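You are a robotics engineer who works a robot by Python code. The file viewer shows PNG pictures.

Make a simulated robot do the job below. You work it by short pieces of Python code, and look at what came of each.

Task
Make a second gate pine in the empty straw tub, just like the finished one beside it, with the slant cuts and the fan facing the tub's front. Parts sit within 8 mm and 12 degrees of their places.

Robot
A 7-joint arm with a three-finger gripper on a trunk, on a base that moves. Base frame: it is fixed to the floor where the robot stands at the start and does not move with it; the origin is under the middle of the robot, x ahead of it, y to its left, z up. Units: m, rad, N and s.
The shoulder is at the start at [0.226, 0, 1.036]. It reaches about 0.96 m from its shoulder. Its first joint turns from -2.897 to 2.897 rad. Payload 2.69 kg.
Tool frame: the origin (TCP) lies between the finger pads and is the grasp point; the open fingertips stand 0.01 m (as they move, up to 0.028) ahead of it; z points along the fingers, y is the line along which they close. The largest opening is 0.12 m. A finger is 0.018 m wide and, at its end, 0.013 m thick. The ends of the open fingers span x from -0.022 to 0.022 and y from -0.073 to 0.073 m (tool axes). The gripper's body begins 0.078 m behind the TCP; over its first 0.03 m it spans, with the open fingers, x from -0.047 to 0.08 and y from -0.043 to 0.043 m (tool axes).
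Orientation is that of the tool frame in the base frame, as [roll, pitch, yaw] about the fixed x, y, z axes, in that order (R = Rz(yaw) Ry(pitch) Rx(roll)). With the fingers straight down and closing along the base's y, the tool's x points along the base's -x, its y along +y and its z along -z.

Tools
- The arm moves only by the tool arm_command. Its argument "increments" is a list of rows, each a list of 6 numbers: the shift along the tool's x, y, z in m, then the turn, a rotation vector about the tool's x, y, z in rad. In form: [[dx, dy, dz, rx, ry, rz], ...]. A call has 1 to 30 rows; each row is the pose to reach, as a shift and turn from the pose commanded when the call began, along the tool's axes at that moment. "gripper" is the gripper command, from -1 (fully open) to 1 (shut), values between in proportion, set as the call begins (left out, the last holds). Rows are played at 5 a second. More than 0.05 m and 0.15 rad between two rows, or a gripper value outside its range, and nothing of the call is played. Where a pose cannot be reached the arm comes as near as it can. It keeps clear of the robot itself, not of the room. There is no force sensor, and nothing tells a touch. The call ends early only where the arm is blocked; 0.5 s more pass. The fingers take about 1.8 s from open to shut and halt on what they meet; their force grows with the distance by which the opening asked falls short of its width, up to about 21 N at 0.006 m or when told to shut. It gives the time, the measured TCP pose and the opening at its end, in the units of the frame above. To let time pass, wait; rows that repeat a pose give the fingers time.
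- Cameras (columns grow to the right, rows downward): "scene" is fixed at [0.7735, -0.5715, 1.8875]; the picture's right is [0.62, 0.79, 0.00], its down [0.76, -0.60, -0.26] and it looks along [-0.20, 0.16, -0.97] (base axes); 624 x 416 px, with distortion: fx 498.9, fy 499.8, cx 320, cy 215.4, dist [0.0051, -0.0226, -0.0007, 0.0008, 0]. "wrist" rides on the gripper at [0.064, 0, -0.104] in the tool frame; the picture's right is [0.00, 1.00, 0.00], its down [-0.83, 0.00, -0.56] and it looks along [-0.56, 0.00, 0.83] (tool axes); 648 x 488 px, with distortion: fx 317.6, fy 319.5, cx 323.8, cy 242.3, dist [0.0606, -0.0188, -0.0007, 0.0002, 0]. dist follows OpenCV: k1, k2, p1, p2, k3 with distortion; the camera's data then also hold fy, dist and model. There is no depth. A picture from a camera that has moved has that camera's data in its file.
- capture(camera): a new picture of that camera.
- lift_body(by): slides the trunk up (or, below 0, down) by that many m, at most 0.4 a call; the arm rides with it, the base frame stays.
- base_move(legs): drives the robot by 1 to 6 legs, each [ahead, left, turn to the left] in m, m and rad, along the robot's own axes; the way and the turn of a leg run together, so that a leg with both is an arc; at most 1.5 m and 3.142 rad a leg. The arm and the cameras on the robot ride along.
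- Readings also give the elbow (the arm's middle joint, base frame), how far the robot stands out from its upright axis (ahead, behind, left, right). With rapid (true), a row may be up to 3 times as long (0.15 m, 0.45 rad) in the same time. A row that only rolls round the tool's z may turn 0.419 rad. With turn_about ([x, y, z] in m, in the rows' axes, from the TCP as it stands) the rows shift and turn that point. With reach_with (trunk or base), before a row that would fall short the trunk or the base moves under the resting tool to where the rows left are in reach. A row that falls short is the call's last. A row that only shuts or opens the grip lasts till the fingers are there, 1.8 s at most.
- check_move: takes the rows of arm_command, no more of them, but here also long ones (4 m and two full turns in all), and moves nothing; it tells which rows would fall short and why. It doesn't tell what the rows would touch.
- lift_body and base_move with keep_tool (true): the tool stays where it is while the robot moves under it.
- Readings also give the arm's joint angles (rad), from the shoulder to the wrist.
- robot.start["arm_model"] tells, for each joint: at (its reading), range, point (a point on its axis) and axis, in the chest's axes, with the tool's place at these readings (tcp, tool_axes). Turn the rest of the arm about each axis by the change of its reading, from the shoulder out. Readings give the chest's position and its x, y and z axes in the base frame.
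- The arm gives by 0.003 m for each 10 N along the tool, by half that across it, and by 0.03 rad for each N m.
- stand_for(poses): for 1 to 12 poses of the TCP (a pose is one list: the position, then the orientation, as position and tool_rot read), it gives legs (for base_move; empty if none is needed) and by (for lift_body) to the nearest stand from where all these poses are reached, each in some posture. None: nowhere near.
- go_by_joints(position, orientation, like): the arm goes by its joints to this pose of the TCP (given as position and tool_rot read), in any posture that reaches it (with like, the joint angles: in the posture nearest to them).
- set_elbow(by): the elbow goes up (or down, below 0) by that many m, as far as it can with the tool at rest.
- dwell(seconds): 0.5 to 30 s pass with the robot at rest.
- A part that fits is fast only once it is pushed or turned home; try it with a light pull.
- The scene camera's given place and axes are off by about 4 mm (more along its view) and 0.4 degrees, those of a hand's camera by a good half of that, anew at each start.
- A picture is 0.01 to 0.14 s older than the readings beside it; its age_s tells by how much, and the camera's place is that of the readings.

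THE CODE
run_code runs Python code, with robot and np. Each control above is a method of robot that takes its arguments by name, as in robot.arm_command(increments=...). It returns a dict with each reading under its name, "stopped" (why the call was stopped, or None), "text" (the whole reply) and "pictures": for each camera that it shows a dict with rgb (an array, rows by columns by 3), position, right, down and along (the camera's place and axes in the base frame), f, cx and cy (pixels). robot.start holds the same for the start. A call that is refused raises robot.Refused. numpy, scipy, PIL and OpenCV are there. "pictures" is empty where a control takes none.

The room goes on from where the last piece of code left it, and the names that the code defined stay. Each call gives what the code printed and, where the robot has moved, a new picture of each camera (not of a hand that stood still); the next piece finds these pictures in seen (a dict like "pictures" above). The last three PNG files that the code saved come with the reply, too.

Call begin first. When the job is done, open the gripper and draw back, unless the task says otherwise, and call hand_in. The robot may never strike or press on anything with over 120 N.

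Request:
begin()

```text
The code runs in /workdir/runs/start0.
time: 0.0
position: [0.3392, -0.544, 1.07]
tool_rot: [3.141, -0.001, 3.14]
opening: 0.12
joint angles: [2.051, 1.892, -1.241, 1.292, -1.332, 1.963, 2.485]
elbow: [0.0999, -0.3138, 1.1604]
trunk travel left (down, up): [-0.613, 0.0]
robot x, y, heading: [0.0005, 0.0028, 0.001]
stands out: [0.39, 0.306, 0.306, 0.625]
chest position: [0.1257, -0.0003, 1.0356]
chest axes: [[1.0, 0.0, 0.0], [0.0, 1.0, 0.0], [0.0, 0.0, 1.0]]
at 0 s; pictures: scene, wrist
```

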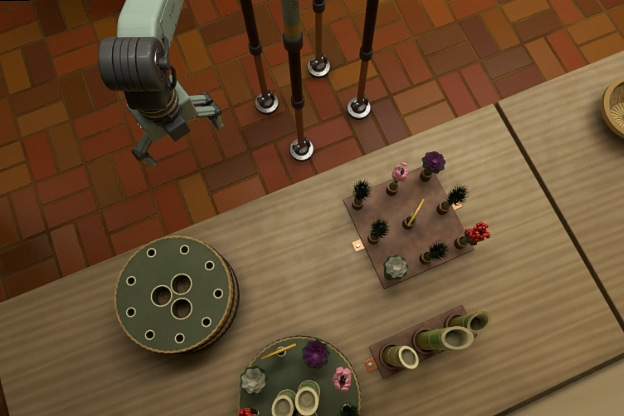

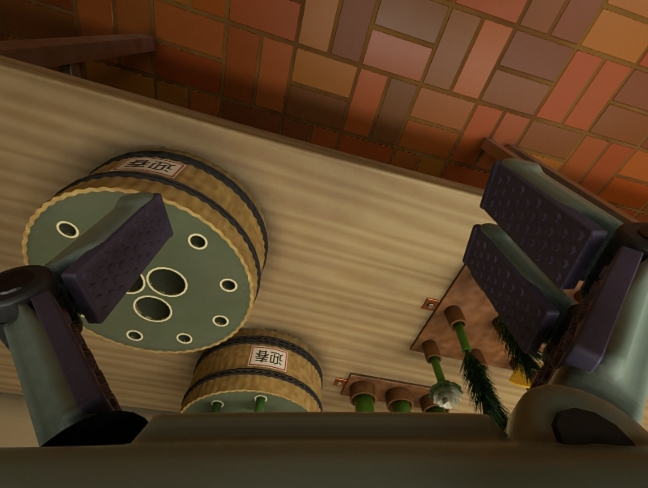

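```python
from PIL import Image
import json
s=robot.start
for k,v in s.items():
    if k not in('pictures',): print(k, v)
for k,p in s['pictures'].items():
    print(k,{a:b for a,b in p.items() if a!='rgb'})
im=Image.fromarray(s['pictures']['scene']['rgb']); im.resize((1872,1248),Image.LANCZOS).save('a.png')
```

```text
stopped None
text time: 0.0
position: [0.3392, -0.544, 1.07]
tool_rot: [3.141, -0.001, 3.14]
opening: 0.12
joint angles: [2.051, 1.892, -1.241, 1.292, -1.332, 1.963, 2.485]
elbow: [0.0999, -0.3138, 1.1604]
trunk travel left (down, up): [-0.613, 0.0]
robot x, y, heading: [0.0005, 0.0028, 0.001]
stands out: [0.39, 0.306, 0.306, 0.625]
chest position: [0.1257, -0.0003, 1.0356]
chest axes: [[1.0, 0.0, 0.0], [0.0, 1.0, 0.0], [0.0, 0.0, 1.0]]
time 0.0
position [0.3392, -0.544, 1.07]
tool_rot [3.141, -0.001, 3.14]
opening 0.12
joint angles [2.051, 1.892, -1.241, 1.292, -1.332, 1.963, 2.485]
elbow [0.0999, -0.3138, 1.1604]
trunk travel left (down, up) [-0.613, 0.0]
robot x, y, heading [0.0005, 0.0028, 0.001]
stands out [0.39, 0.306, 0.306, 0.625]
chest position [0.1257, -0.0003, 1.0356]
chest axes [[1.0, 0.0, 0.0], [0.0, 1.0, 0.0], [0.0, 0.0, 1.0]]
arm_model {'at': [2.05094, 1.89246, -1.24041, 1.29224, -1.33099, 1.96367, 2.48517], 'range': [[-2.86234, 2.86234], [-1.15192, 2.16421], [-2.56563, 2.56563], [0.03491, 2.56563], [-2.86234, 2.86234], [-2.00713, 2.00713], [-3.00197, 3.00197]], 'point': [[0.1, 0.0, 0.1], [0.1, 0.0, 0.0], [0.0527, -0.0909, 0.0341], [-0.0265, -0.3151, 0.1246], [0.0344, -0.4053, 0.1765], [0.2135, -0.5433, 0.2702], [0.2135, -0.5433, 0.2002]], 'axis': [[0.0, 0.0, -1.0], [-0.887, 0.4618, 0.0], [-0.4382, -0.8415, 0.3161], [-0.1497, 0.415, 0.8974], [0.7317, -0.5639, 0.3828], [0.6104, 0.7921, 0.0001], [0.0, 0.0001, -1.0]], 'slides': [False, False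, False, False, False, False, False], 'tcp': [0.2135, -0.5433, 0.0348], 'tool_axes': [[-1.0, 0.0001, 0.0], [0.0001, 1.0, 0.0001], [0.0, 0.0001, -1.0]]}
scene {'position': array([ 0.7735, -0.5715,  1.8875]), 'right': array([0.6166, 0.7873, 0.    ]), 'down': array([ 0.7604, -0.5956, -0.2591]), 'along': array([-0.204 ,  0.1598, -0.9658]), 'f': 498.9, 'cx': 320.0, 'cy': 215.4, 'fy': 499.8, 'dist': array([ 0.0051, -0.0226, -0.0007,  0.0008,  0.    ]), 'model': 'radial', 'age_s': 0.116}
wrist {'position': array([ 0.2764, -0.5445,  1.1749]), 'right': array([-0.0041,  1.    , -0.0013]), 'down': array([0.8314, 0.0042, 0.5556]), 'along': array([ 0.5556,  0.0013, -0.8314]), 'f': 317.6, 'cx': 323.8, 'cy': 242.3, 'fy': 319.5, 'dist': array([ 0.0606, -0.0188, -0.0007,  0.0002,  0.    ]), 'model': 'radial', 'age_s': 0.118}
at 0 s; pictures: a.png
```

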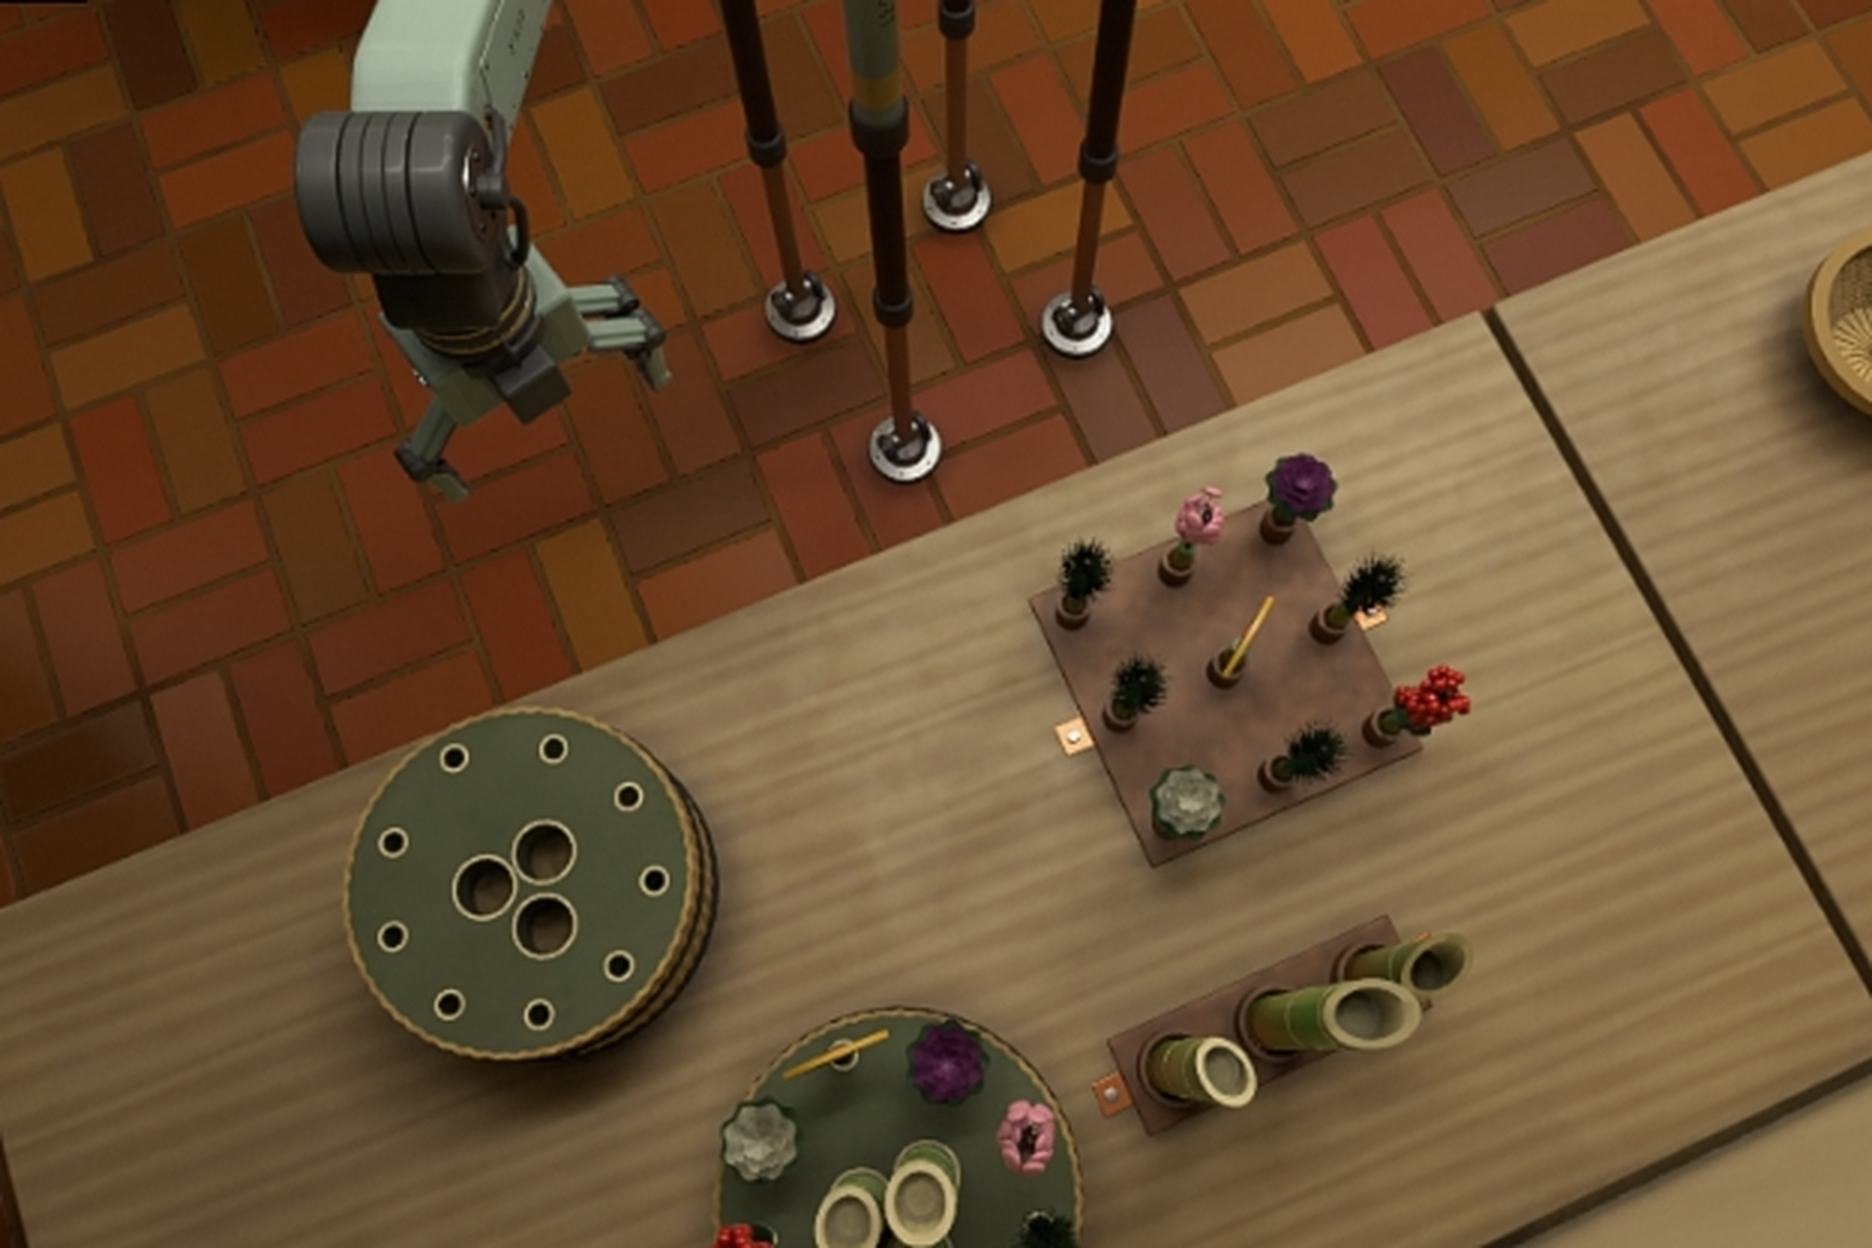

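```python
import cv2, numpy as np
from scipy.spatial.transform import Rotation as Rot
np.set_printoptions(precision=4,suppress=True,linewidth=160)
def Kof(p): return np.array([[p['f'],0,p['cx']],[0,p['fy'],p['cy']],[0,0,1.]])
def Rof(p): return np.array([p['right'],p['down'],p['along']],float)
def ray(p,uv):
    n=cv2.undistortPoints(np.array([[uv]],float),Kof(p),np.array(p['dist'],float))[0,0]
    d=Rof(p).T@np.array([n[0],n[1],1.]); return np.array(p['position'],float),d/np.linalg.norm(d)
def proj(p,X):
    X=np.atleast_2d(np.array(X,float)); c=(X-p['position'])@Rof(p).T
    uv,_=cv2.projectPoints(c,np.zeros(3),np.zeros(3),Kof(p),np.array(p['dist'],float)); return uv[:,0]
def onz(p,uv,z):
    o,d=ray(p,uv); return o+d*(z-o[2])/d[2]
def tri(obs):
    A=np.zeros((3,3));b=np.zeros(3);rs=[ray(p,uv) for p,uv in obs]
    for o,d in rs:
        M=np.eye(3)-np.outer(d,d);A+=M;b+=M@o
    X=np.linalg.solve(A,b)
    return X,[float(np.linalg.norm(np.cross(X-o,d))) for o,d in rs]
def crop(p,box,s=4,name='a.png'):
    im=Image.fromarray(p['rgb']).crop(box); im=im.resize((im.width*s,im.height*s),Image.BICUBIC); im.save(name)
S0=robot.start['pictures']['scene'];W0=robot.start['pictures']['wrist']
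sc=[(151.3,252.5),(184.3,249.5),(209.5,265.5),(218,293.5),(206.3,322),(179.5,338.3),(150,334.7),(131,312),(131,280.7)]
for w in [(67,229),(197,241),(229,285),(221,321),(184,339),(134,336)]:
    r=[(tri([(S0,s_),(W0,w)]),i) for i,s_ in enumerate(sc)]
    r.sort(key=lambda t:t[0][1][0]); print(w,r[:2])
crop(W0,(0,0,648,488),3,'b.png')
```

```text
(67, 229) [((array([ 0.4408, -0.7856,  0.9096]), [0.002624939096940835, 0.002624939096940932]), 8), ((array([ 0.4751, -0.8335,  0.8552]), [0.00463151343965939, 0.004631513439659278]), 7)]
(197, 241) [((array([ 0.4541, -0.6684,  0.9084]), [0.002307572957234958, 0.002307572957234854]), 1), ((array([ 0.5662, -0.7428,  0.7415]), [0.006874614248438095, 0.006874614248437998]), 4)]
(229, 285) [((array([ 0.557 , -0.6683,  0.8565]), [0.00015710894140176534, 0.00015710894140185996]), 3), ((array([ 0.5119, -0.6467,  0.908 ]), [0.001758274729332681, 0.0017582747293323092]), 2)]
(221, 321) [((array([ 0.5676, -0.6648,  0.9087]), [0.0015908751678425787, 0.0015908751678426032]), 3), ((array([ 0.5227, -0.6446,  0.9499]), [0.0029009142366477397, 0.00290091423664778]), 2)]
(184, 339) [((array([ 0.4857, -0.6569,  1.0021]), [0.000294724513501244, 0.0002947245135014682]), 1), ((array([ 0.5981, -0.7143,  0.9095]), [0.002213237605976075, 0.0022132376059760656]), 4)]
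(134, 336) [((array([ 0.5914, -0.7719,  0.9099]), [0.002401138899851164, 0.0024011388998514357]), 5), ((array([ 0.4641, -0.6947,  1.0162]), [0.011166082745462458, 0.011166082745462077]), 0)]
at 0 s; pictures: b.png
```

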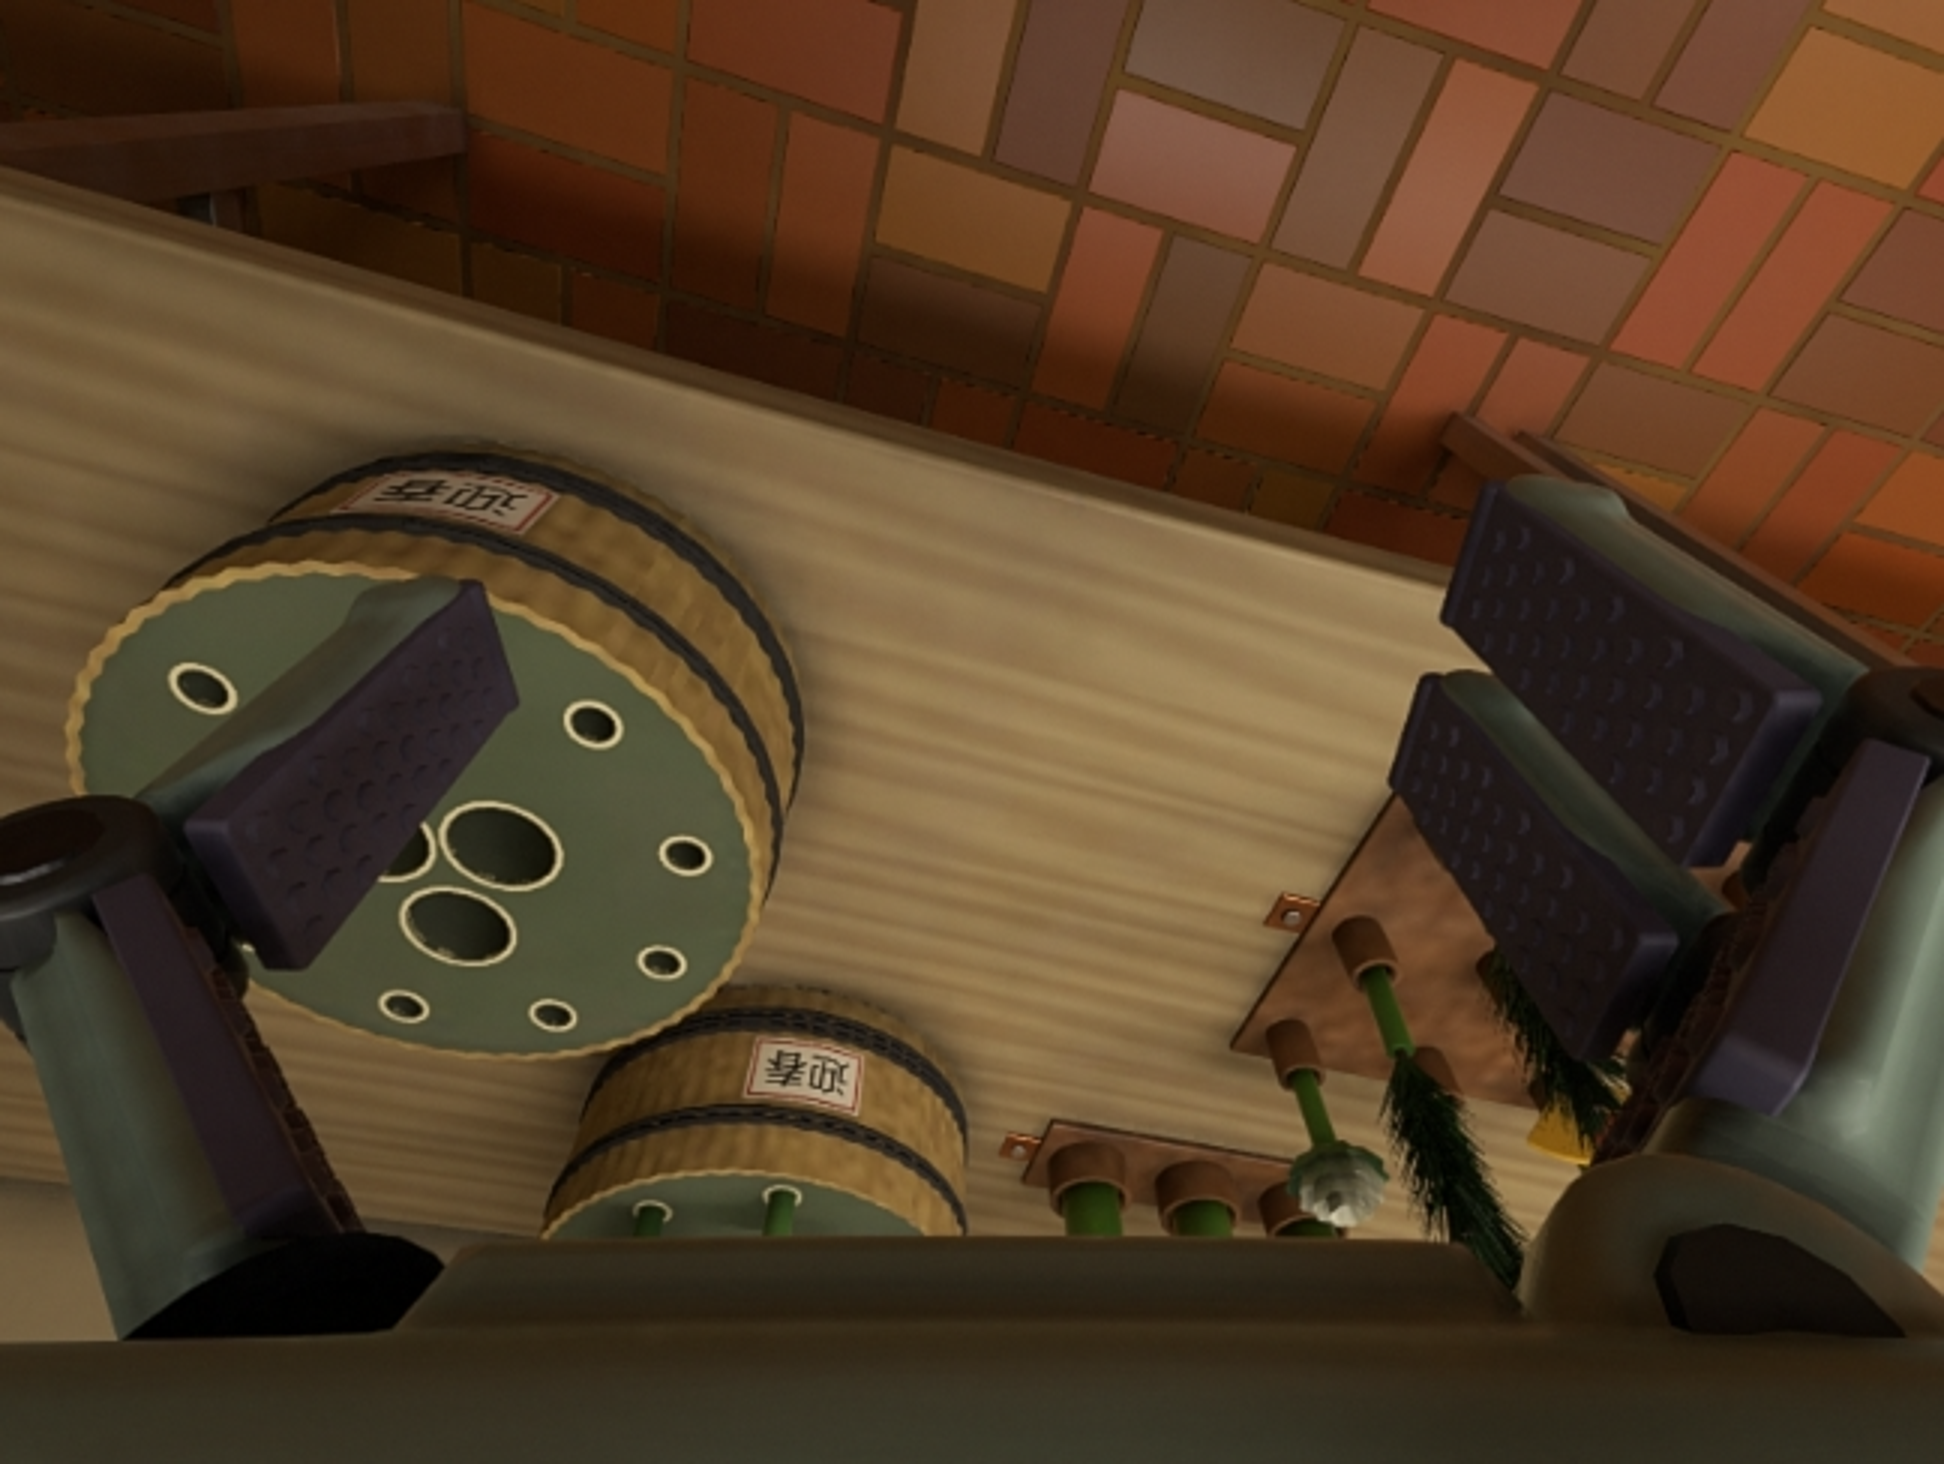

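```python
print(tri([(S0,(1073/3,737/3)),(W0,(1291/3,914/3))]))
print(tri([(S0,(1109/3,1094/3)),(W0,(1019/3,1149/3))]))
print(tri([(S0,(1153/3,866/3)),(W0,(1231/3,1047/3))]))
print('white',tri([(S0,(1187/3,801/3)),(W0,(1340/3,1195/3))]))
print('fan hole',tri([(S0,(843/3,1054/3)),(W0,(782/3,1197/3))]))
for n,uv in dict(e0=(0,303),e1=(300,183),e2=(497,104),e3=(624,52),b0=(500,416),b1=(624,355)).items(): print(n,onz(S0,uv,0.78))
for i,s_ in enumerate(sc): print(i,onz(S0,s_,0.909))
for s_ in [(485,887),(545,852),(545,926)]: print(onz(S0,np.array(s_)/3,0.909))
for s_ in [(1072,612),(1176,570),(1277,527),(1121,714),(1226,668),(1328,625),(1277,774),(1381,727),(1170,1068),(1270,1018),(1365,975)]: print(onz(S0,np.array(s_)/3,0.82))
```

```text
(array([ 0.6499, -0.3688,  0.7967]), [0.0008667897713027867, 0.0008667897713026684])
(array([ 0.8616, -0.5099,  0.7993]), [0.001149462640822238, 0.001149462640822312])
(array([ 0.7596, -0.3842,  0.7975]), [0.0015950955980136574, 0.0015950955980138272])
white (array([ 0.742 , -0.356 ,  0.8985]), [0.001390010766406598, 0.0013900107664067607])
fan hole (array([ 0.7303, -0.6338,  0.9086]), [0.001954490582516649, 0.0019544905825168413])
e0 [ 0.262  -1.0666  0.78  ]
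e1 [ 0.4491 -0.3768  0.78  ]
e2 [0.5848 0.1251 0.78  ]
e3 [0.6771 0.4776 0.78  ]
b0 [ 1.1088 -0.3598  0.78  ]
b1 [ 1.1843 -0.0668  0.78  ]
0 [ 0.4198 -0.7214  0.909 ]
1 [ 0.4553 -0.6661  0.909 ]
2 [ 0.5127 -0.6449  0.909 ]
3 [ 0.5681 -0.6633  0.909 ]
4 [ 0.5988 -0.7123  0.909 ]
5 [ 0.5923 -0.7699  0.909 ]
6 [ 0.552  -0.8106  0.909 ]
7 [ 0.4935 -0.8162  0.909 ]
8 [ 0.4424 -0.7836  0.909 ]
[ 0.5039 -0.7522  0.909 ]
[ 0.5091 -0.7087  0.909 ]
[ 0.5486 -0.7354  0.909 ]
[ 0.5787 -0.3132  0.82  ]
[ 0.6013 -0.2313  0.82  ]
[ 0.6223 -0.1495  0.82  ]
[ 0.6607 -0.3339  0.82  ]
[ 0.6817 -0.2511  0.82  ]
[ 0.7033 -0.1703  0.82  ]
[ 0.7641 -0.2736  0.82  ]
[ 0.7847 -0.1913  0.82  ]
[ 0.8726 -0.466   0.82  ]
[ 0.8898 -0.3901  0.82  ]
[ 0.9086 -0.3188  0.82  ]
at 0 s; pictures: none, as the robot has not moved
```

```python
AM=robot.start['arm_model']
q0=np.array(AM['at']);PT=np.array(AM['point']);AX=np.array(AM['axis']);AX/=np.linalg.norm(AX,axis=1)[:,None];RNG=np.array(AM['range'])
TCP0=np.array(AM['tcp']);TR0=np.array(AM['tool_axes']).T
def fk(q,full=False):
    R=np.eye(3);t=np.zeros(3);pts=[];axs=[]
    for i in range(7):
        pts.append(R@PT[i]+t);axs.append(R@AX[i])
        Ri=Rot.from_rotvec(AX[i]*(q[i]-q0[i])).as_matrix()
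        t=R@(PT[i]-Ri@PT[i])+t;R=R@Ri
    if full: return R@TCP0+t,R@TR0,np.array(pts),np.array(axs)
    return R@TCP0+t,R@TR0
ST={'r':robot.start}
def upd(r):
    ST['r']=r
    if r.get('stopped'): print('STOPPED',r['stopped'])
    return r
def cur():
    r=ST['r'];return np.array(r['position'],float),Rot.from_euler('xyz',r['tool_rot']).as_matrix()
def show():
    r=ST['r'];print({k:r[k] for k in ['time','position','tool_rot','opening','joint angles','elbow','robot x, y, heading','chest position'] if k in r})
TH=np.radians(-15)
U=np.array([np.cos(TH),np.sin(TH),0]);V=np.array([-np.sin(TH),np.cos(TH),0]);Z=np.array([0,0,1.])
def uv(u,v,z): return U*u+V*v+Z*z
def touv(X): X=np.array(X);return np.array([X@U,X@V,X@Z]).T
for s_ in [(265,102),(302,149),(359,107),(318,67)]: print(onz(S0,s_,0.02))
g=uv(0.08,-0.33,0)
r=upd(robot.base_move(legs=[[0,0,TH],[0.08,-0.33,0]]));print(r['text'])
```

```text
[-0.1415 -0.1431  0.02  ]
[ 0.1174 -0.1495  0.02  ]
[0.1152 0.1478 0.02  ]
[-0.1342  0.1287  0.02  ]
time: 3.9
position: [0.1823, -0.9513, 1.0701]
tool_rot: [3.14, 0.001, 2.887]
opening: 0.12
joint angles: [2.051, 1.892, -1.241, 1.292, -1.332, 1.963, 2.485]
elbow: [0.0077, -0.6702, 1.1624]
trunk travel left (down, up): [-0.613, 0.0]
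robot x, y, heading: [-0.0093, -0.3387, -0.251]
stands out: [0.391, 0.306, 0.306, 0.626]
chest position: [0.1139, -0.3717, 1.0364]
chest axes: [[0.9676, -0.2526, -0.0002], [0.2526, 0.9676, 0.0009], [0.0, -0.0009, 1.0]]
at 4 s; pictures: scene, wrist
```

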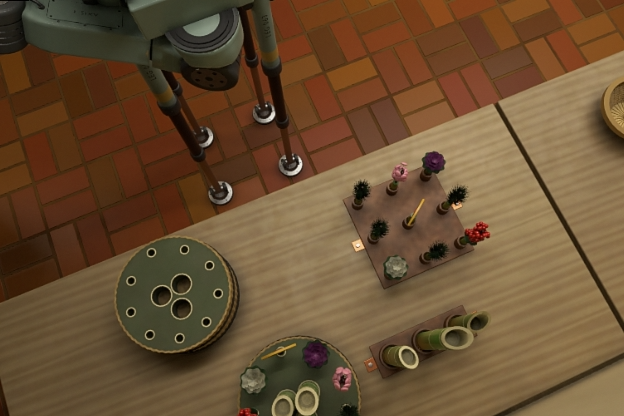

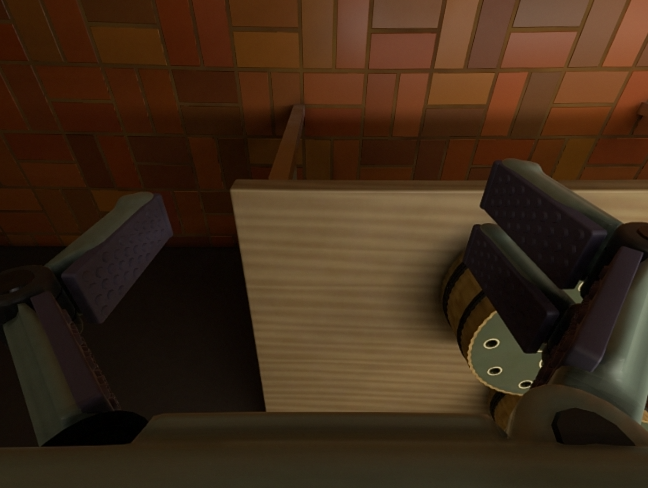

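```python
from scipy.optimize import least_squares
def hz(a): a=np.radians(a); return U*np.cos(a)+V*np.sin(a)
def ori(a,p,up=True):
    h=hz(a);p=np.radians(p);z=np.cos(p)*h-np.sin(p)*Z;x=np.sin(p)*h+np.cos(p)*Z
    if not up:x=-x
    return np.array([x,np.cross(z,x),z]).T
def eul(R): return Rot.from_matrix(R).as_euler('xyz').tolist()
def chest():
    r=ST['r'];return np.array(r['chest position']),np.array(r['chest axes']).T
def ik(P,R,qi,ch=None,w=0.01):
    c,C=ch or chest();Pl=C.T@(P-c);Rl=C.T@R;qi=np.clip(qi,RNG[:,0]+.021,RNG[:,1]-.021)
    def f(q):
        p,r=fk(q);return np.r_[(p-Pl)*5,Rot.from_matrix(r@Rl.T).as_rotvec(),w*(q-qi)]
    s=least_squares(f,qi,bounds=(RNG[:,0]+.02,RNG[:,1]-.02),max_nfev=60)
    return s.x,np.linalg.norm(s.fun[:6])
def iks(P,R,n=20,ch=None):
    out=[];rg=np.random.default_rng(0);c,C=ch or chest()
    for i in range(n):
        q,e=ik(P,R,rg.uniform(RNG[:,0],RNG[:,1])*0.8,ch,w=0.002)
        if e<0.005:
            el=c+C@fk(q,True)[2][3];out.append((q,touv(el),np.min(np.minimum(q-RNG[:,0],RNG[:,1]-q))))
    return out
def rows_to(P,R,step=0.03,astep=0.12,frm=None):
    p0,R0=frm or cur()
    d=R0.T@(P-p0);w=Rot.from_matrix(R0.T@R).as_rotvec()
    n=max(1,int(np.ceil(max(np.linalg.norm(d)/step,np.linalg.norm(w)/astep))))
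    return [np.r_[d*k/n,w*k/n].tolist() for k in range(1,n+1)]
print(fk(np.array(ST['r']['joint angles']))[0], chest()[1].T@(cur()[0]-chest()[0]))
for o in iks(uv(0.66,-0.42,1.22),ori(0,5)): print(o)
```

```text
[ 0.2133 -0.5437  0.0344] [ 0.2126 -0.5435  0.0342]
at 4 s; pictures: none, as the robot has not moved
```

```python
print(touv(chest()[0]))
for P,a,p,up in [((0.66,-0.42,1.22),0,5,True),((0.75,-0.42,1.22),0,5,True),((0.8,-0.42,1.25),0,10,True),((0.66,-0.45,1.2),0,50,False),((0.7,-0.57,1.1),0,60,True),((0.7,-0.57,1.1),0,90,True),((0.7,-0.57,1.0),0,0,True),((0.7,-0.57,1.1),0,30,True)]:
    o=iks(uv(*P),ori(a,p,up),12);o.sort(key=lambda t:-t[2]);print(P,a,p,up,len(o))
    for k in o[:3]:print('   ',k)
```

```text
[ 0.2062 -0.3296  1.0364]
(0.66, -0.42, 1.22) 0 5 True 0
(0.75, -0.42, 1.22) 0 5 True 11
    (array([ 0.7787,  1.1161, -0.2838,  2.4624, -2.4683,  1.8385,  0.4601]), array([ 0.5554, -0.5577,  0.9084]), np.float64(0.10318476620492678))
    (array([ 1.6019,  1.6515, -0.8215,  2.4625, -2.1673,  1.1084,  1.1015]), array([ 0.3233, -0.6864,  1.0889]), np.float64(0.10313271954135628))
    (array([ 1.8596,  1.9463, -0.9005,  2.4625, -2.1892,  0.7888,  1.3721]), array([ 0.2417, -0.6507,  1.1884]), np.float64(0.10312628584990113))
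(0.8, -0.42, 1.25) 0 10 True 11
    (array([ 1.4832,  1.7718, -0.839 ,  2.2423,  1.0855, -1.118 , -2.1235]), array([ 0.365 , -0.673 ,  1.1309]), np.float64(0.3233310695219478))
    (array([ 1.6102,  1.9163, -0.8962,  2.2422, -2.015 ,  0.9486,  1.1165]), array([ 0.3229, -0.661 ,  1.1786]), np.float64(0.24792199730081044))
    (array([ 0.7657,  1.2633, -0.3441,  2.2421, -2.4476,  1.8127,  0.4766]), array([ 0.5705, -0.5633,  0.9587]), np.float64(0.19439059718080975))
(0.66, -0.45, 1.2) 0 50 False 7
    (array([ 1.8367,  2.014 , -0.6751,  2.1077, -1.0869,  1.4092, -2.5051]), array([ 0.2471, -0.6377,  1.2153]), np.float64(0.1502380790181328))
    (array([ 1.3436,  1.6962, -0.4846,  2.1078,  1.7418, -1.9483,  0.818 ]), array([ 0.404 , -0.6688,  1.1119]), np.float64(0.058845644048982404))
    (array([ 1.3198,  1.684 , -0.4724,  2.1077, -1.4131,  1.9744, -2.319 ]), array([ 0.4119, -0.6674,  1.1078]), np.float64(0.032726744103675376))
(0.7, -0.57, 1.1) 0 60 True 10
    (array([ 1.5032,  1.5274, -0.7457,  1.9807,  1.6222, -1.8771, -2.6928]), array([ 0.3568, -0.6869,  1.0462]), np.float64(0.1300192560390434))
    (array([ 1.9501,  2.1414, -1.14  ,  1.9807, -0.9887,  1.1656,  0.221 ]), array([ 0.2286, -0.6155,  1.2429]), np.float64(0.022781274407842833))
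    (array([ 1.4191,  1.456 , -0.6666,  1.9807, -1.5911,  1.9871,  0.4504]), array([ 0.3846, -0.6817,  1.0223]), np.float64(0.020010153624778315))
(0.7, -0.57, 1.1) 0 90 True 10
    (array([ 1.5257,  2.1442, -1.2897,  1.6089, -0.9727,  1.7846,  0.2392]), array([ 0.3554, -0.6241,  1.2395]), np.float64(0.02005864072269281))
    (array([-0.3204,  1.928 ,  1.1073,  1.6088,  1.16  ,  1.9871, -1.4552]), array([ 0.6306, -0.2523,  1.1769]), np.float64(0.020007882870495042))
    (array([ 1.4319,  1.9287, -1.1082,  1.6089, -1.16  ,  1.9871,  0.3564]), array([ 0.3855, -0.6526,  1.1769]), np.float64(0.020003370609505744))
(0.7, -0.57, 1.0) 0 0 True 11
    (array([ 0.4223,  0.2297,  0.6023,  2.5093, -2.1353,  1.4396, -0.4423]), array([ 0.3988, -0.3914,  0.6924]), np.float64(0.056326066517338624))
    (array([ 0.6183,  0.2065,  0.3953,  2.5093, -2.1234,  1.3988, -0.4165]), array([ 0.3848, -0.4003,  0.6906]), np.float64(0.056317108695706164))
    (array([-0.085 ,  0.4385,  1.171 ,  2.5093, -2.2178,  1.6546, -0.5906]), array([ 0.4736, -0.3458,  0.7162]), np.float64(0.056305057563242666))
(0.7, -0.57, 1.1) 0 30 True 10
    (array([ 2.1767,  1.8929, -1.1159,  2.3062, -1.3677,  0.6611,  0.3923]), array([ 0.1425, -0.6248,  1.1647]), np.float64(0.2594516334846064))
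    (array([ 1.7953,  1.327 , -0.8167,  2.3062,  1.442 , -1.3401, -2.7198]), array([ 0.2545, -0.6811,  0.9725]), np.float64(0.25940524949248633))
    (array([ 2.238 ,  2.0149, -1.1528,  2.3062, -1.257 ,  0.5309,  0.331 ]), array([ 0.136 , -0.6006,  1.2037]), np.float64(0.14932192944204692))
at 4 s; pictures: none, as the robot has not moved
```

```python
PICS={}
def snap(name,cam='wrist'):
    r=robot.capture(camera=cam);p=r['pictures'][cam]
    if 'position' in r: ST['r']={**ST['r'],**{k:v for k,v in r.items() if k!='pictures'}}
    p=dict(p);p['tcp']=cur();PICS[name]=p;return p
def goj(P,R,like=None):
    q,e=ik(P,R,np.array(like if like is not None else ST['r']['joint angles']))
    print('ik',q,e)
    return upd(robot.go_by_joints(position=list(map(float,P)),orientation=eul(R),like=q.tolist()))
def mv(P,R=None,step=0.03,astep=0.12,grip=None,check=True):
    if R is None:R=ST.get('Rc',cur()[1])
    rows=rows_to(np.array(P),R,step,astep)
    if len(rows)>30: raise Exception('too many rows')
    kw={} if grip is None else {'gripper':grip}
    r=upd(robot.arm_command(increments=rows,**kw));ST['Rc']=R
    return r
goj(uv(0.62,-0.62,1.22),ori(20,15),[2.1,2.0,-1.1,2.3,-1.5,0.6,0.6]);show()
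p=snap('v1');crop(p,(0,0,648,488),2)
print(robot.check_move(increments=rows_to(uv(0.74,-0.42,1.22),ori(0,5)))['text'])
```

```text
ik [ 2.0459  1.438  -0.7397  1.9809 -0.9351  1.1194 -0.2728] 0.00022508805016254534
Traceback (most recent call last):
  File "code7", line 18, in <module>
    goj(uv(0.62,-0.62,1.22),ori(20,15),[2.1,2.0,-1.1,2.3,-1.5,0.6,0.6]);show()
    ~~~^^^^^^^^^^^^^^^^^^^^^^^^^^^^^^^^^^^^^^^^^^^^^^^^^^^^^^^^^^^^^^^^
  File "code7", line 10, in goj
    return upd(robot.go_by_joints(position=list(map(float,P)),orientation=eul(R),like=q.tolist()))
               ~~~~~~~~~~~~~~~~~~^^^^^^^^^^^^^^^^^^^^^^^^^^^^^^^^^^^^^^^^^^^^^^^^^^^^^^^^^^^^^^^^
Refused: it found no way there; nothing moved
at 4 s; pictures: scene, wrist
```

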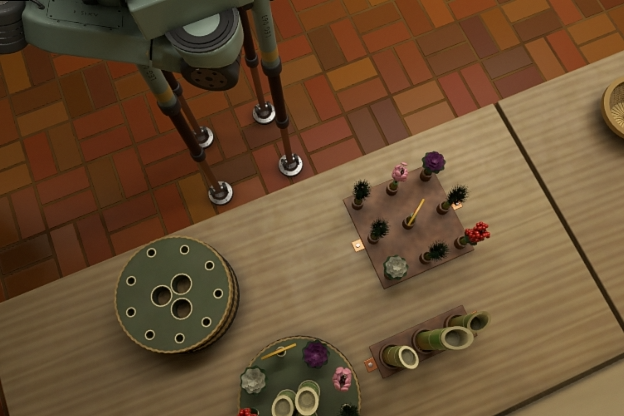

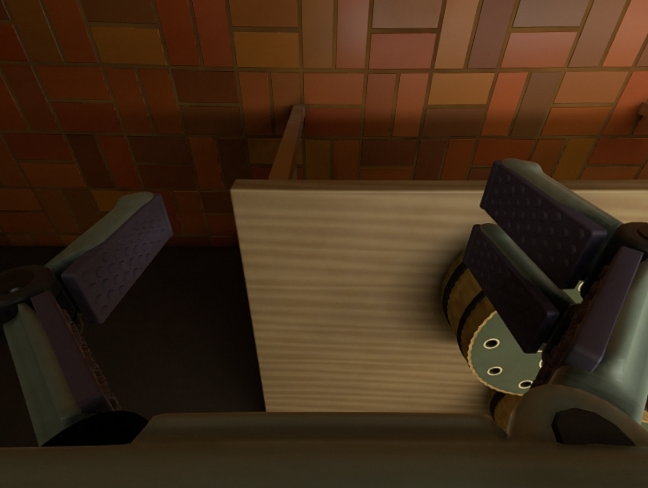

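```python
r=upd(robot.arm_command(increments=[[0,0,0,0,0,-2.8*k/8] for k in range(1,9)]));show()
rows=rows_to(uv(0.62,-0.62,1.22),ori(20,15))
c=robot.check_move(increments=rows);print(c['text'])
```

```text
{'time': 5.9, 'position': [0.1818, -0.951, 1.0697], 'tool_rot': [-3.141, 0.003, -0.591], 'opening': 0.12, 'joint angles': [2.053, 1.902, -1.253, 1.29, -1.319, 1.955, -0.325], 'elbow': [0.0068, -0.6673, 1.1618], 'robot x, y, heading': [-0.0093, -0.3384, -0.251], 'chest position': [0.1131, -0.3707, 1.0359]}
every row is in reach
at 6 s; pictures: scene, wrist
```

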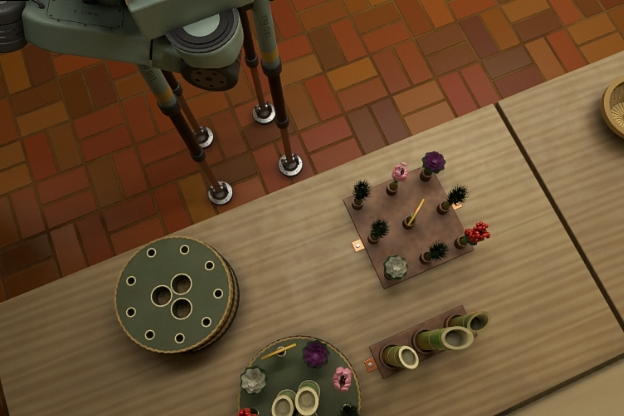

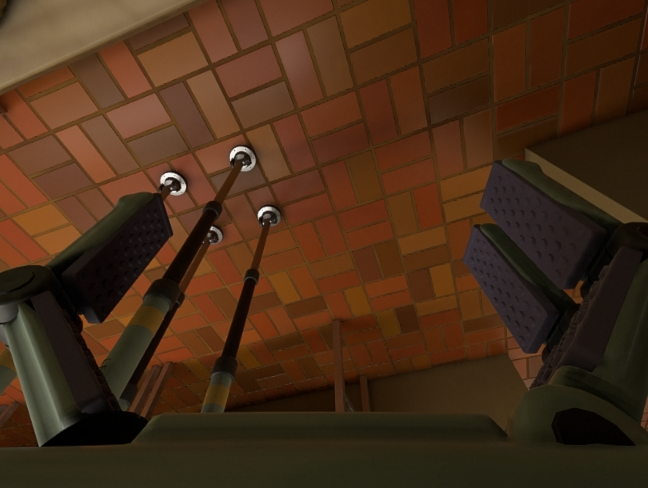

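```python
mv(uv(0.62,-0.62,1.22),ori(20,15),step=0.04);show()
p=snap('v1');crop(p,(0,0,648,488),2)
```

```text
{'time': 9.3, 'position': [0.4393, -0.7579, 1.2222], 'tool_rot': [3.138, -1.308, 0.084], 'opening': 0.12, 'joint angles': [1.904, 1.326, -0.599, 1.986, -1.098, 1.267, -0.164], 'elbow': [0.026, -0.7013, 0.9795], 'robot x, y, heading': [-0.0093, -0.3384, -0.251], 'chest position': [0.1136, -0.3715, 1.0385]}
at 9 s; pictures: scene, wrist, a.png
```

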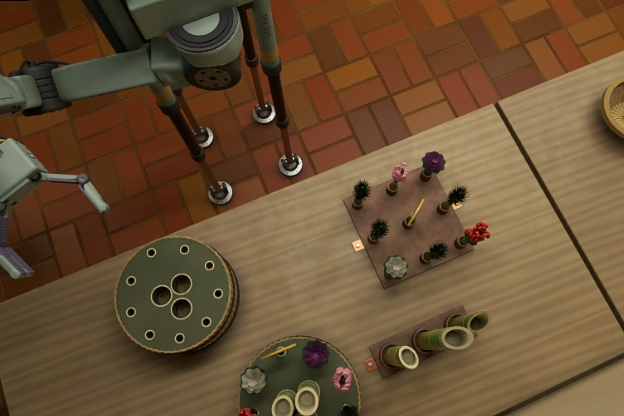

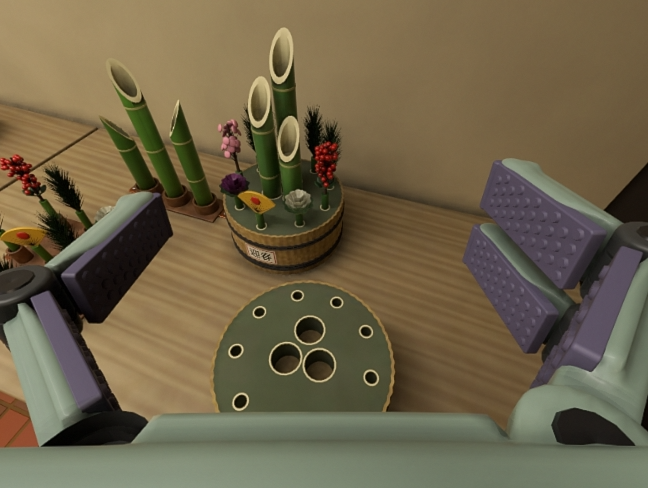

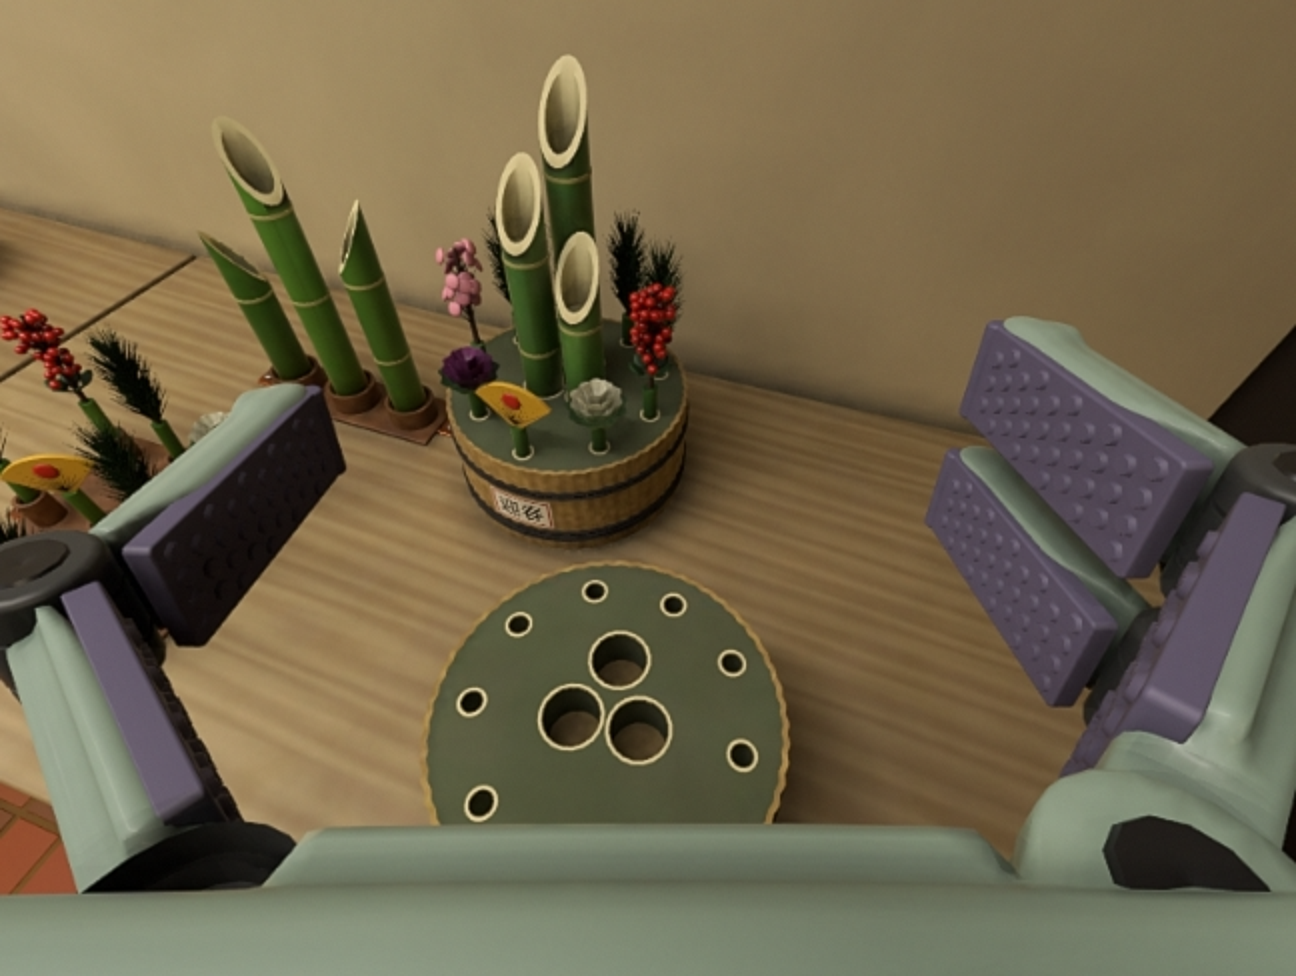

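```python
mv(uv(0.76,-0.44,1.20),ori(0,5),step=0.04);show()
p=snap('v2');crop(p,(0,0,648,488),2,'a.png')
mv(uv(0.76,-0.20,1.20),ori(0,5),step=0.04);show()
p=snap('v3');crop(p,(0,0,648,488),2,'b.png')
```

```text
{'time': 11.0, 'position': [0.6222, -0.6259, 1.2017], 'tool_rot': [-3.137, -1.49, -0.264], 'opening': 0.12, 'joint angles': [1.634, 1.581, -0.904, 2.452, -2.232, 1.035, 1.051], 'elbow': [0.1256, -0.7486, 1.0625], 'robot x, y, heading': [-0.0093, -0.3384, -0.251], 'chest position': [0.1134, -0.3716, 1.0385]}
{'time': 12.9, 'position': [0.6796, -0.3886, 1.2014], 'tool_rot': [-3.104, -1.482, -0.3], 'opening': 0.12, 'joint angles': [0.885, 1.963, -1.016, 2.438, -2.386, 1.682, 1.56], 'elbow': [0.3746, -0.6808, 1.1947], 'robot x, y, heading': [-0.0093, -0.3384, -0.251], 'chest position': [0.1138, -0.3717, 1.0376]}
at 13 s; pictures: scene, wrist, a.png, b.png
```

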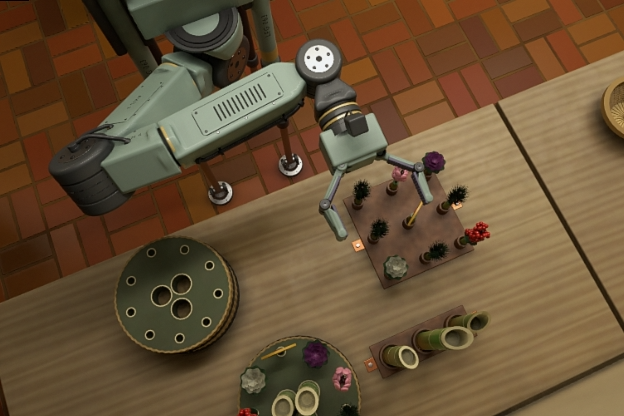

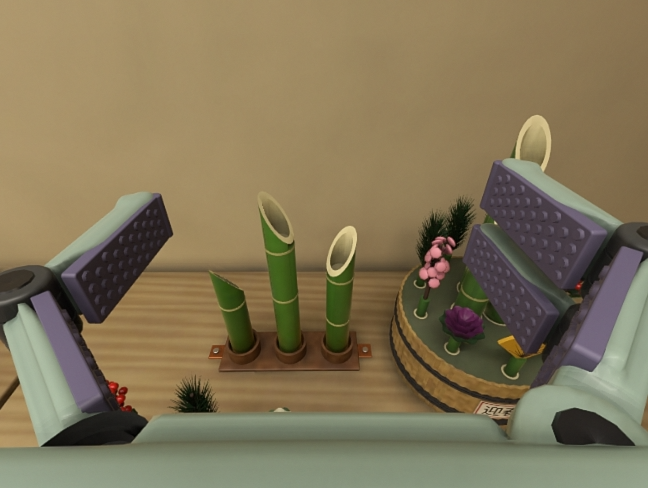

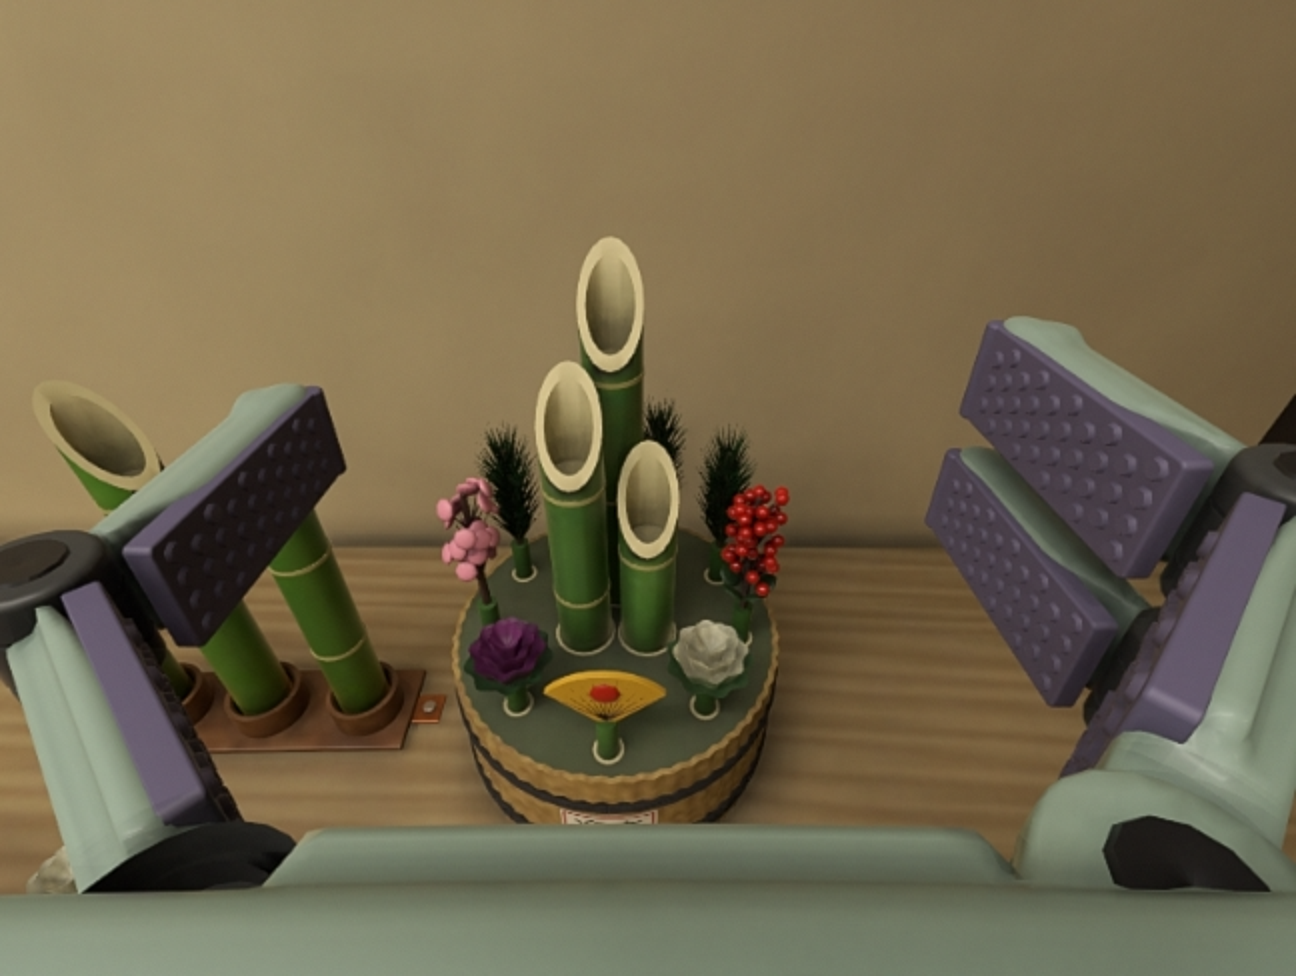

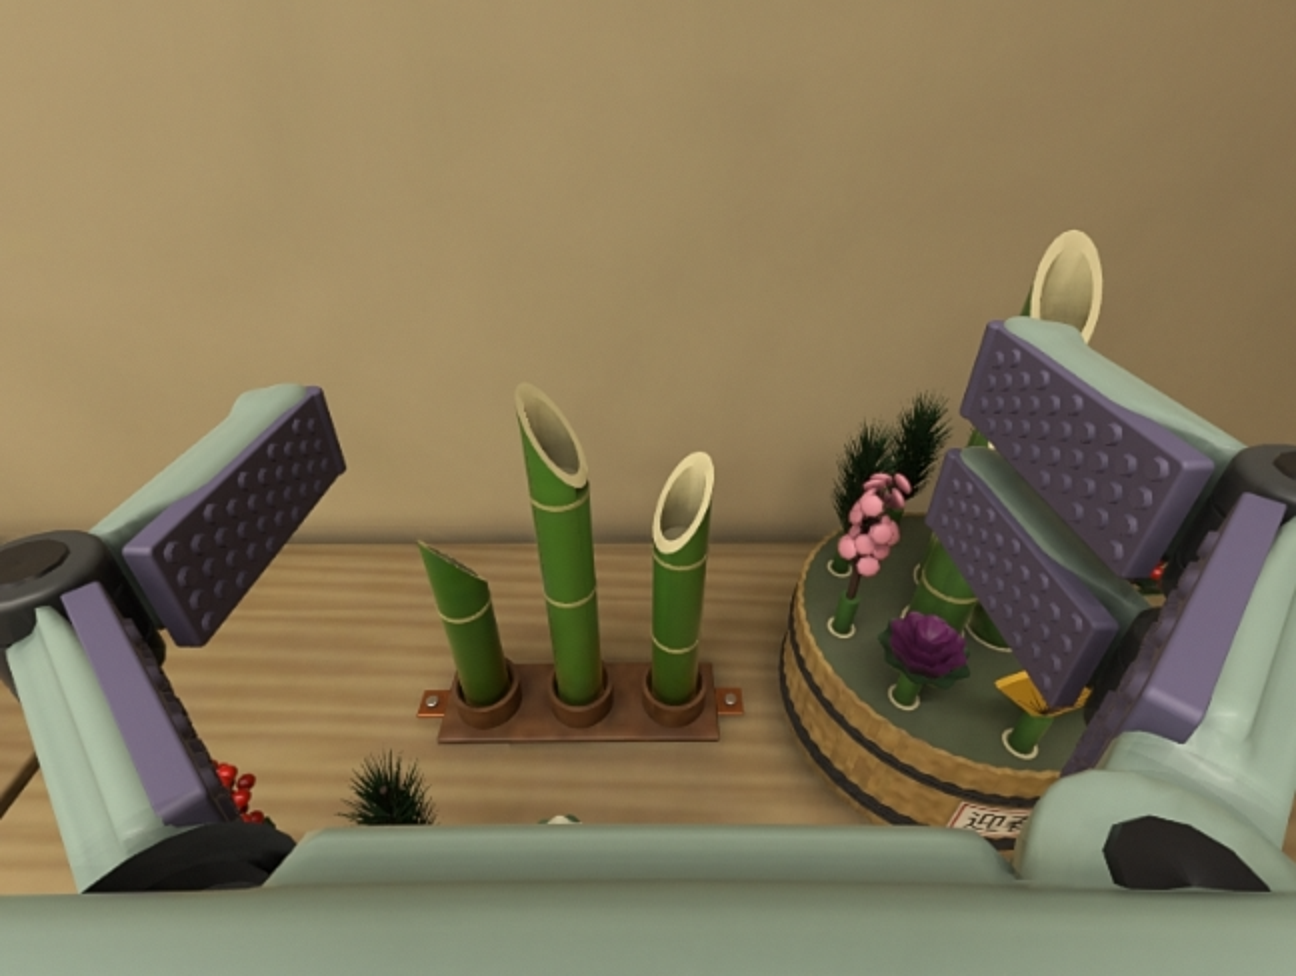

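```python
def T(s=2,**kw):
    X,e=tri([(PICS[k],(np.array(v)+.5)/s-.5) for k,v in kw.items()]);return touv(X),np.round(e,4)
PICS['s0']=S0;PICS['w0']=W0
print('model tall',T(v1=(568,56),v2=(610,237),v3=(1075,230)))
print('model tall low',T(v1=(559,167),v2=(610,371)))
print('model mid',T(v1=(522,153),v2=(568,361)))
print('model short',T(v1=(582,232),v2=(648,441)))
print('rack tall',T(v1=(218,117),v2=(38,383),v3=(520,384)),T(v1=(279,204),v3=(583,486)))
print('rack mid',T(v1=(357,201),v3=(705,453)),T(v1=(341,272),v3=(661,551)))
print('rack short',T(v1=(199,232),v3=(419,541)))
print('fan dot',T(v1=(510,403),v2=(604,692)))
print('fan hole',T(v1=(523,454),v2=(608,750),v3=(1021,743)))
print('purple',T(v1=(467,360),v2=(510,640),v3=(926,636)))
print('purple hole',T(v1=(479,415),v2=(518,705),v3=(904,697)))
print('plum top',T(v1=(458,240),v2=(472,480),v3=(886,476)))
print('pine top',T(v1=(662,245),v2=(728,430)))
print('berry top',T(v1=(655,286),v2=(760,488)))
```

```text
model tall (array([ 1.009 , -0.4216,  1.1651]), array([0.0022, 0.0007, 0.0016]))
model tall low (array([ 0.9778, -0.4216,  1.1056]), array([0.0021, 0.0021]))
model mid (array([ 0.964 , -0.4008,  1.1179]), array([0.0014, 0.0014]))
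model short (array([ 0.9644, -0.4427,  1.0679]), array([0.0014, 0.0014]))
rack tall (array([ 0.9589, -0.1318,  1.1039]), array([0.0027, 0.0013, 0.0015])) (array([ 0.9523, -0.1622,  1.0426]), array([0.0035, 0.0035]))
rack mid (array([ 0.9679, -0.2338,  1.0531]), array([0.0017, 0.0017])) (array([ 0.9459, -0.2084,  0.9944]), array([0.0022, 0.0022]))
rack short (array([ 0.9437, -0.0609,  1.0041]), array([0.0017, 0.0017]))
fan dot (array([ 0.8607, -0.4199,  0.9779]), array([0.0001, 0.0001]))
fan hole (array([ 0.8639, -0.4196,  0.917 ]), array([0.0007, 0.001 , 0.0004]))
purple (array([ 0.8967, -0.3615,  0.9748]), array([0.0021, 0.002 , 0.0016]))
purple hole (array([ 0.8928, -0.3613,  0.9177]), array([0.0011, 0.0013, 0.0005]))
plum top (array([ 0.9536, -0.3387,  1.0464]), array([0.0022, 0.0024, 0.0014]))
pine top (array([ 1.0059, -0.4937,  1.0471]), array([0.0006, 0.0006]))
berry top (array([ 0.9501, -0.5071,  1.0451]), array([0.001, 0.001]))
at 13 s; pictures: none, as the robot has not moved
```

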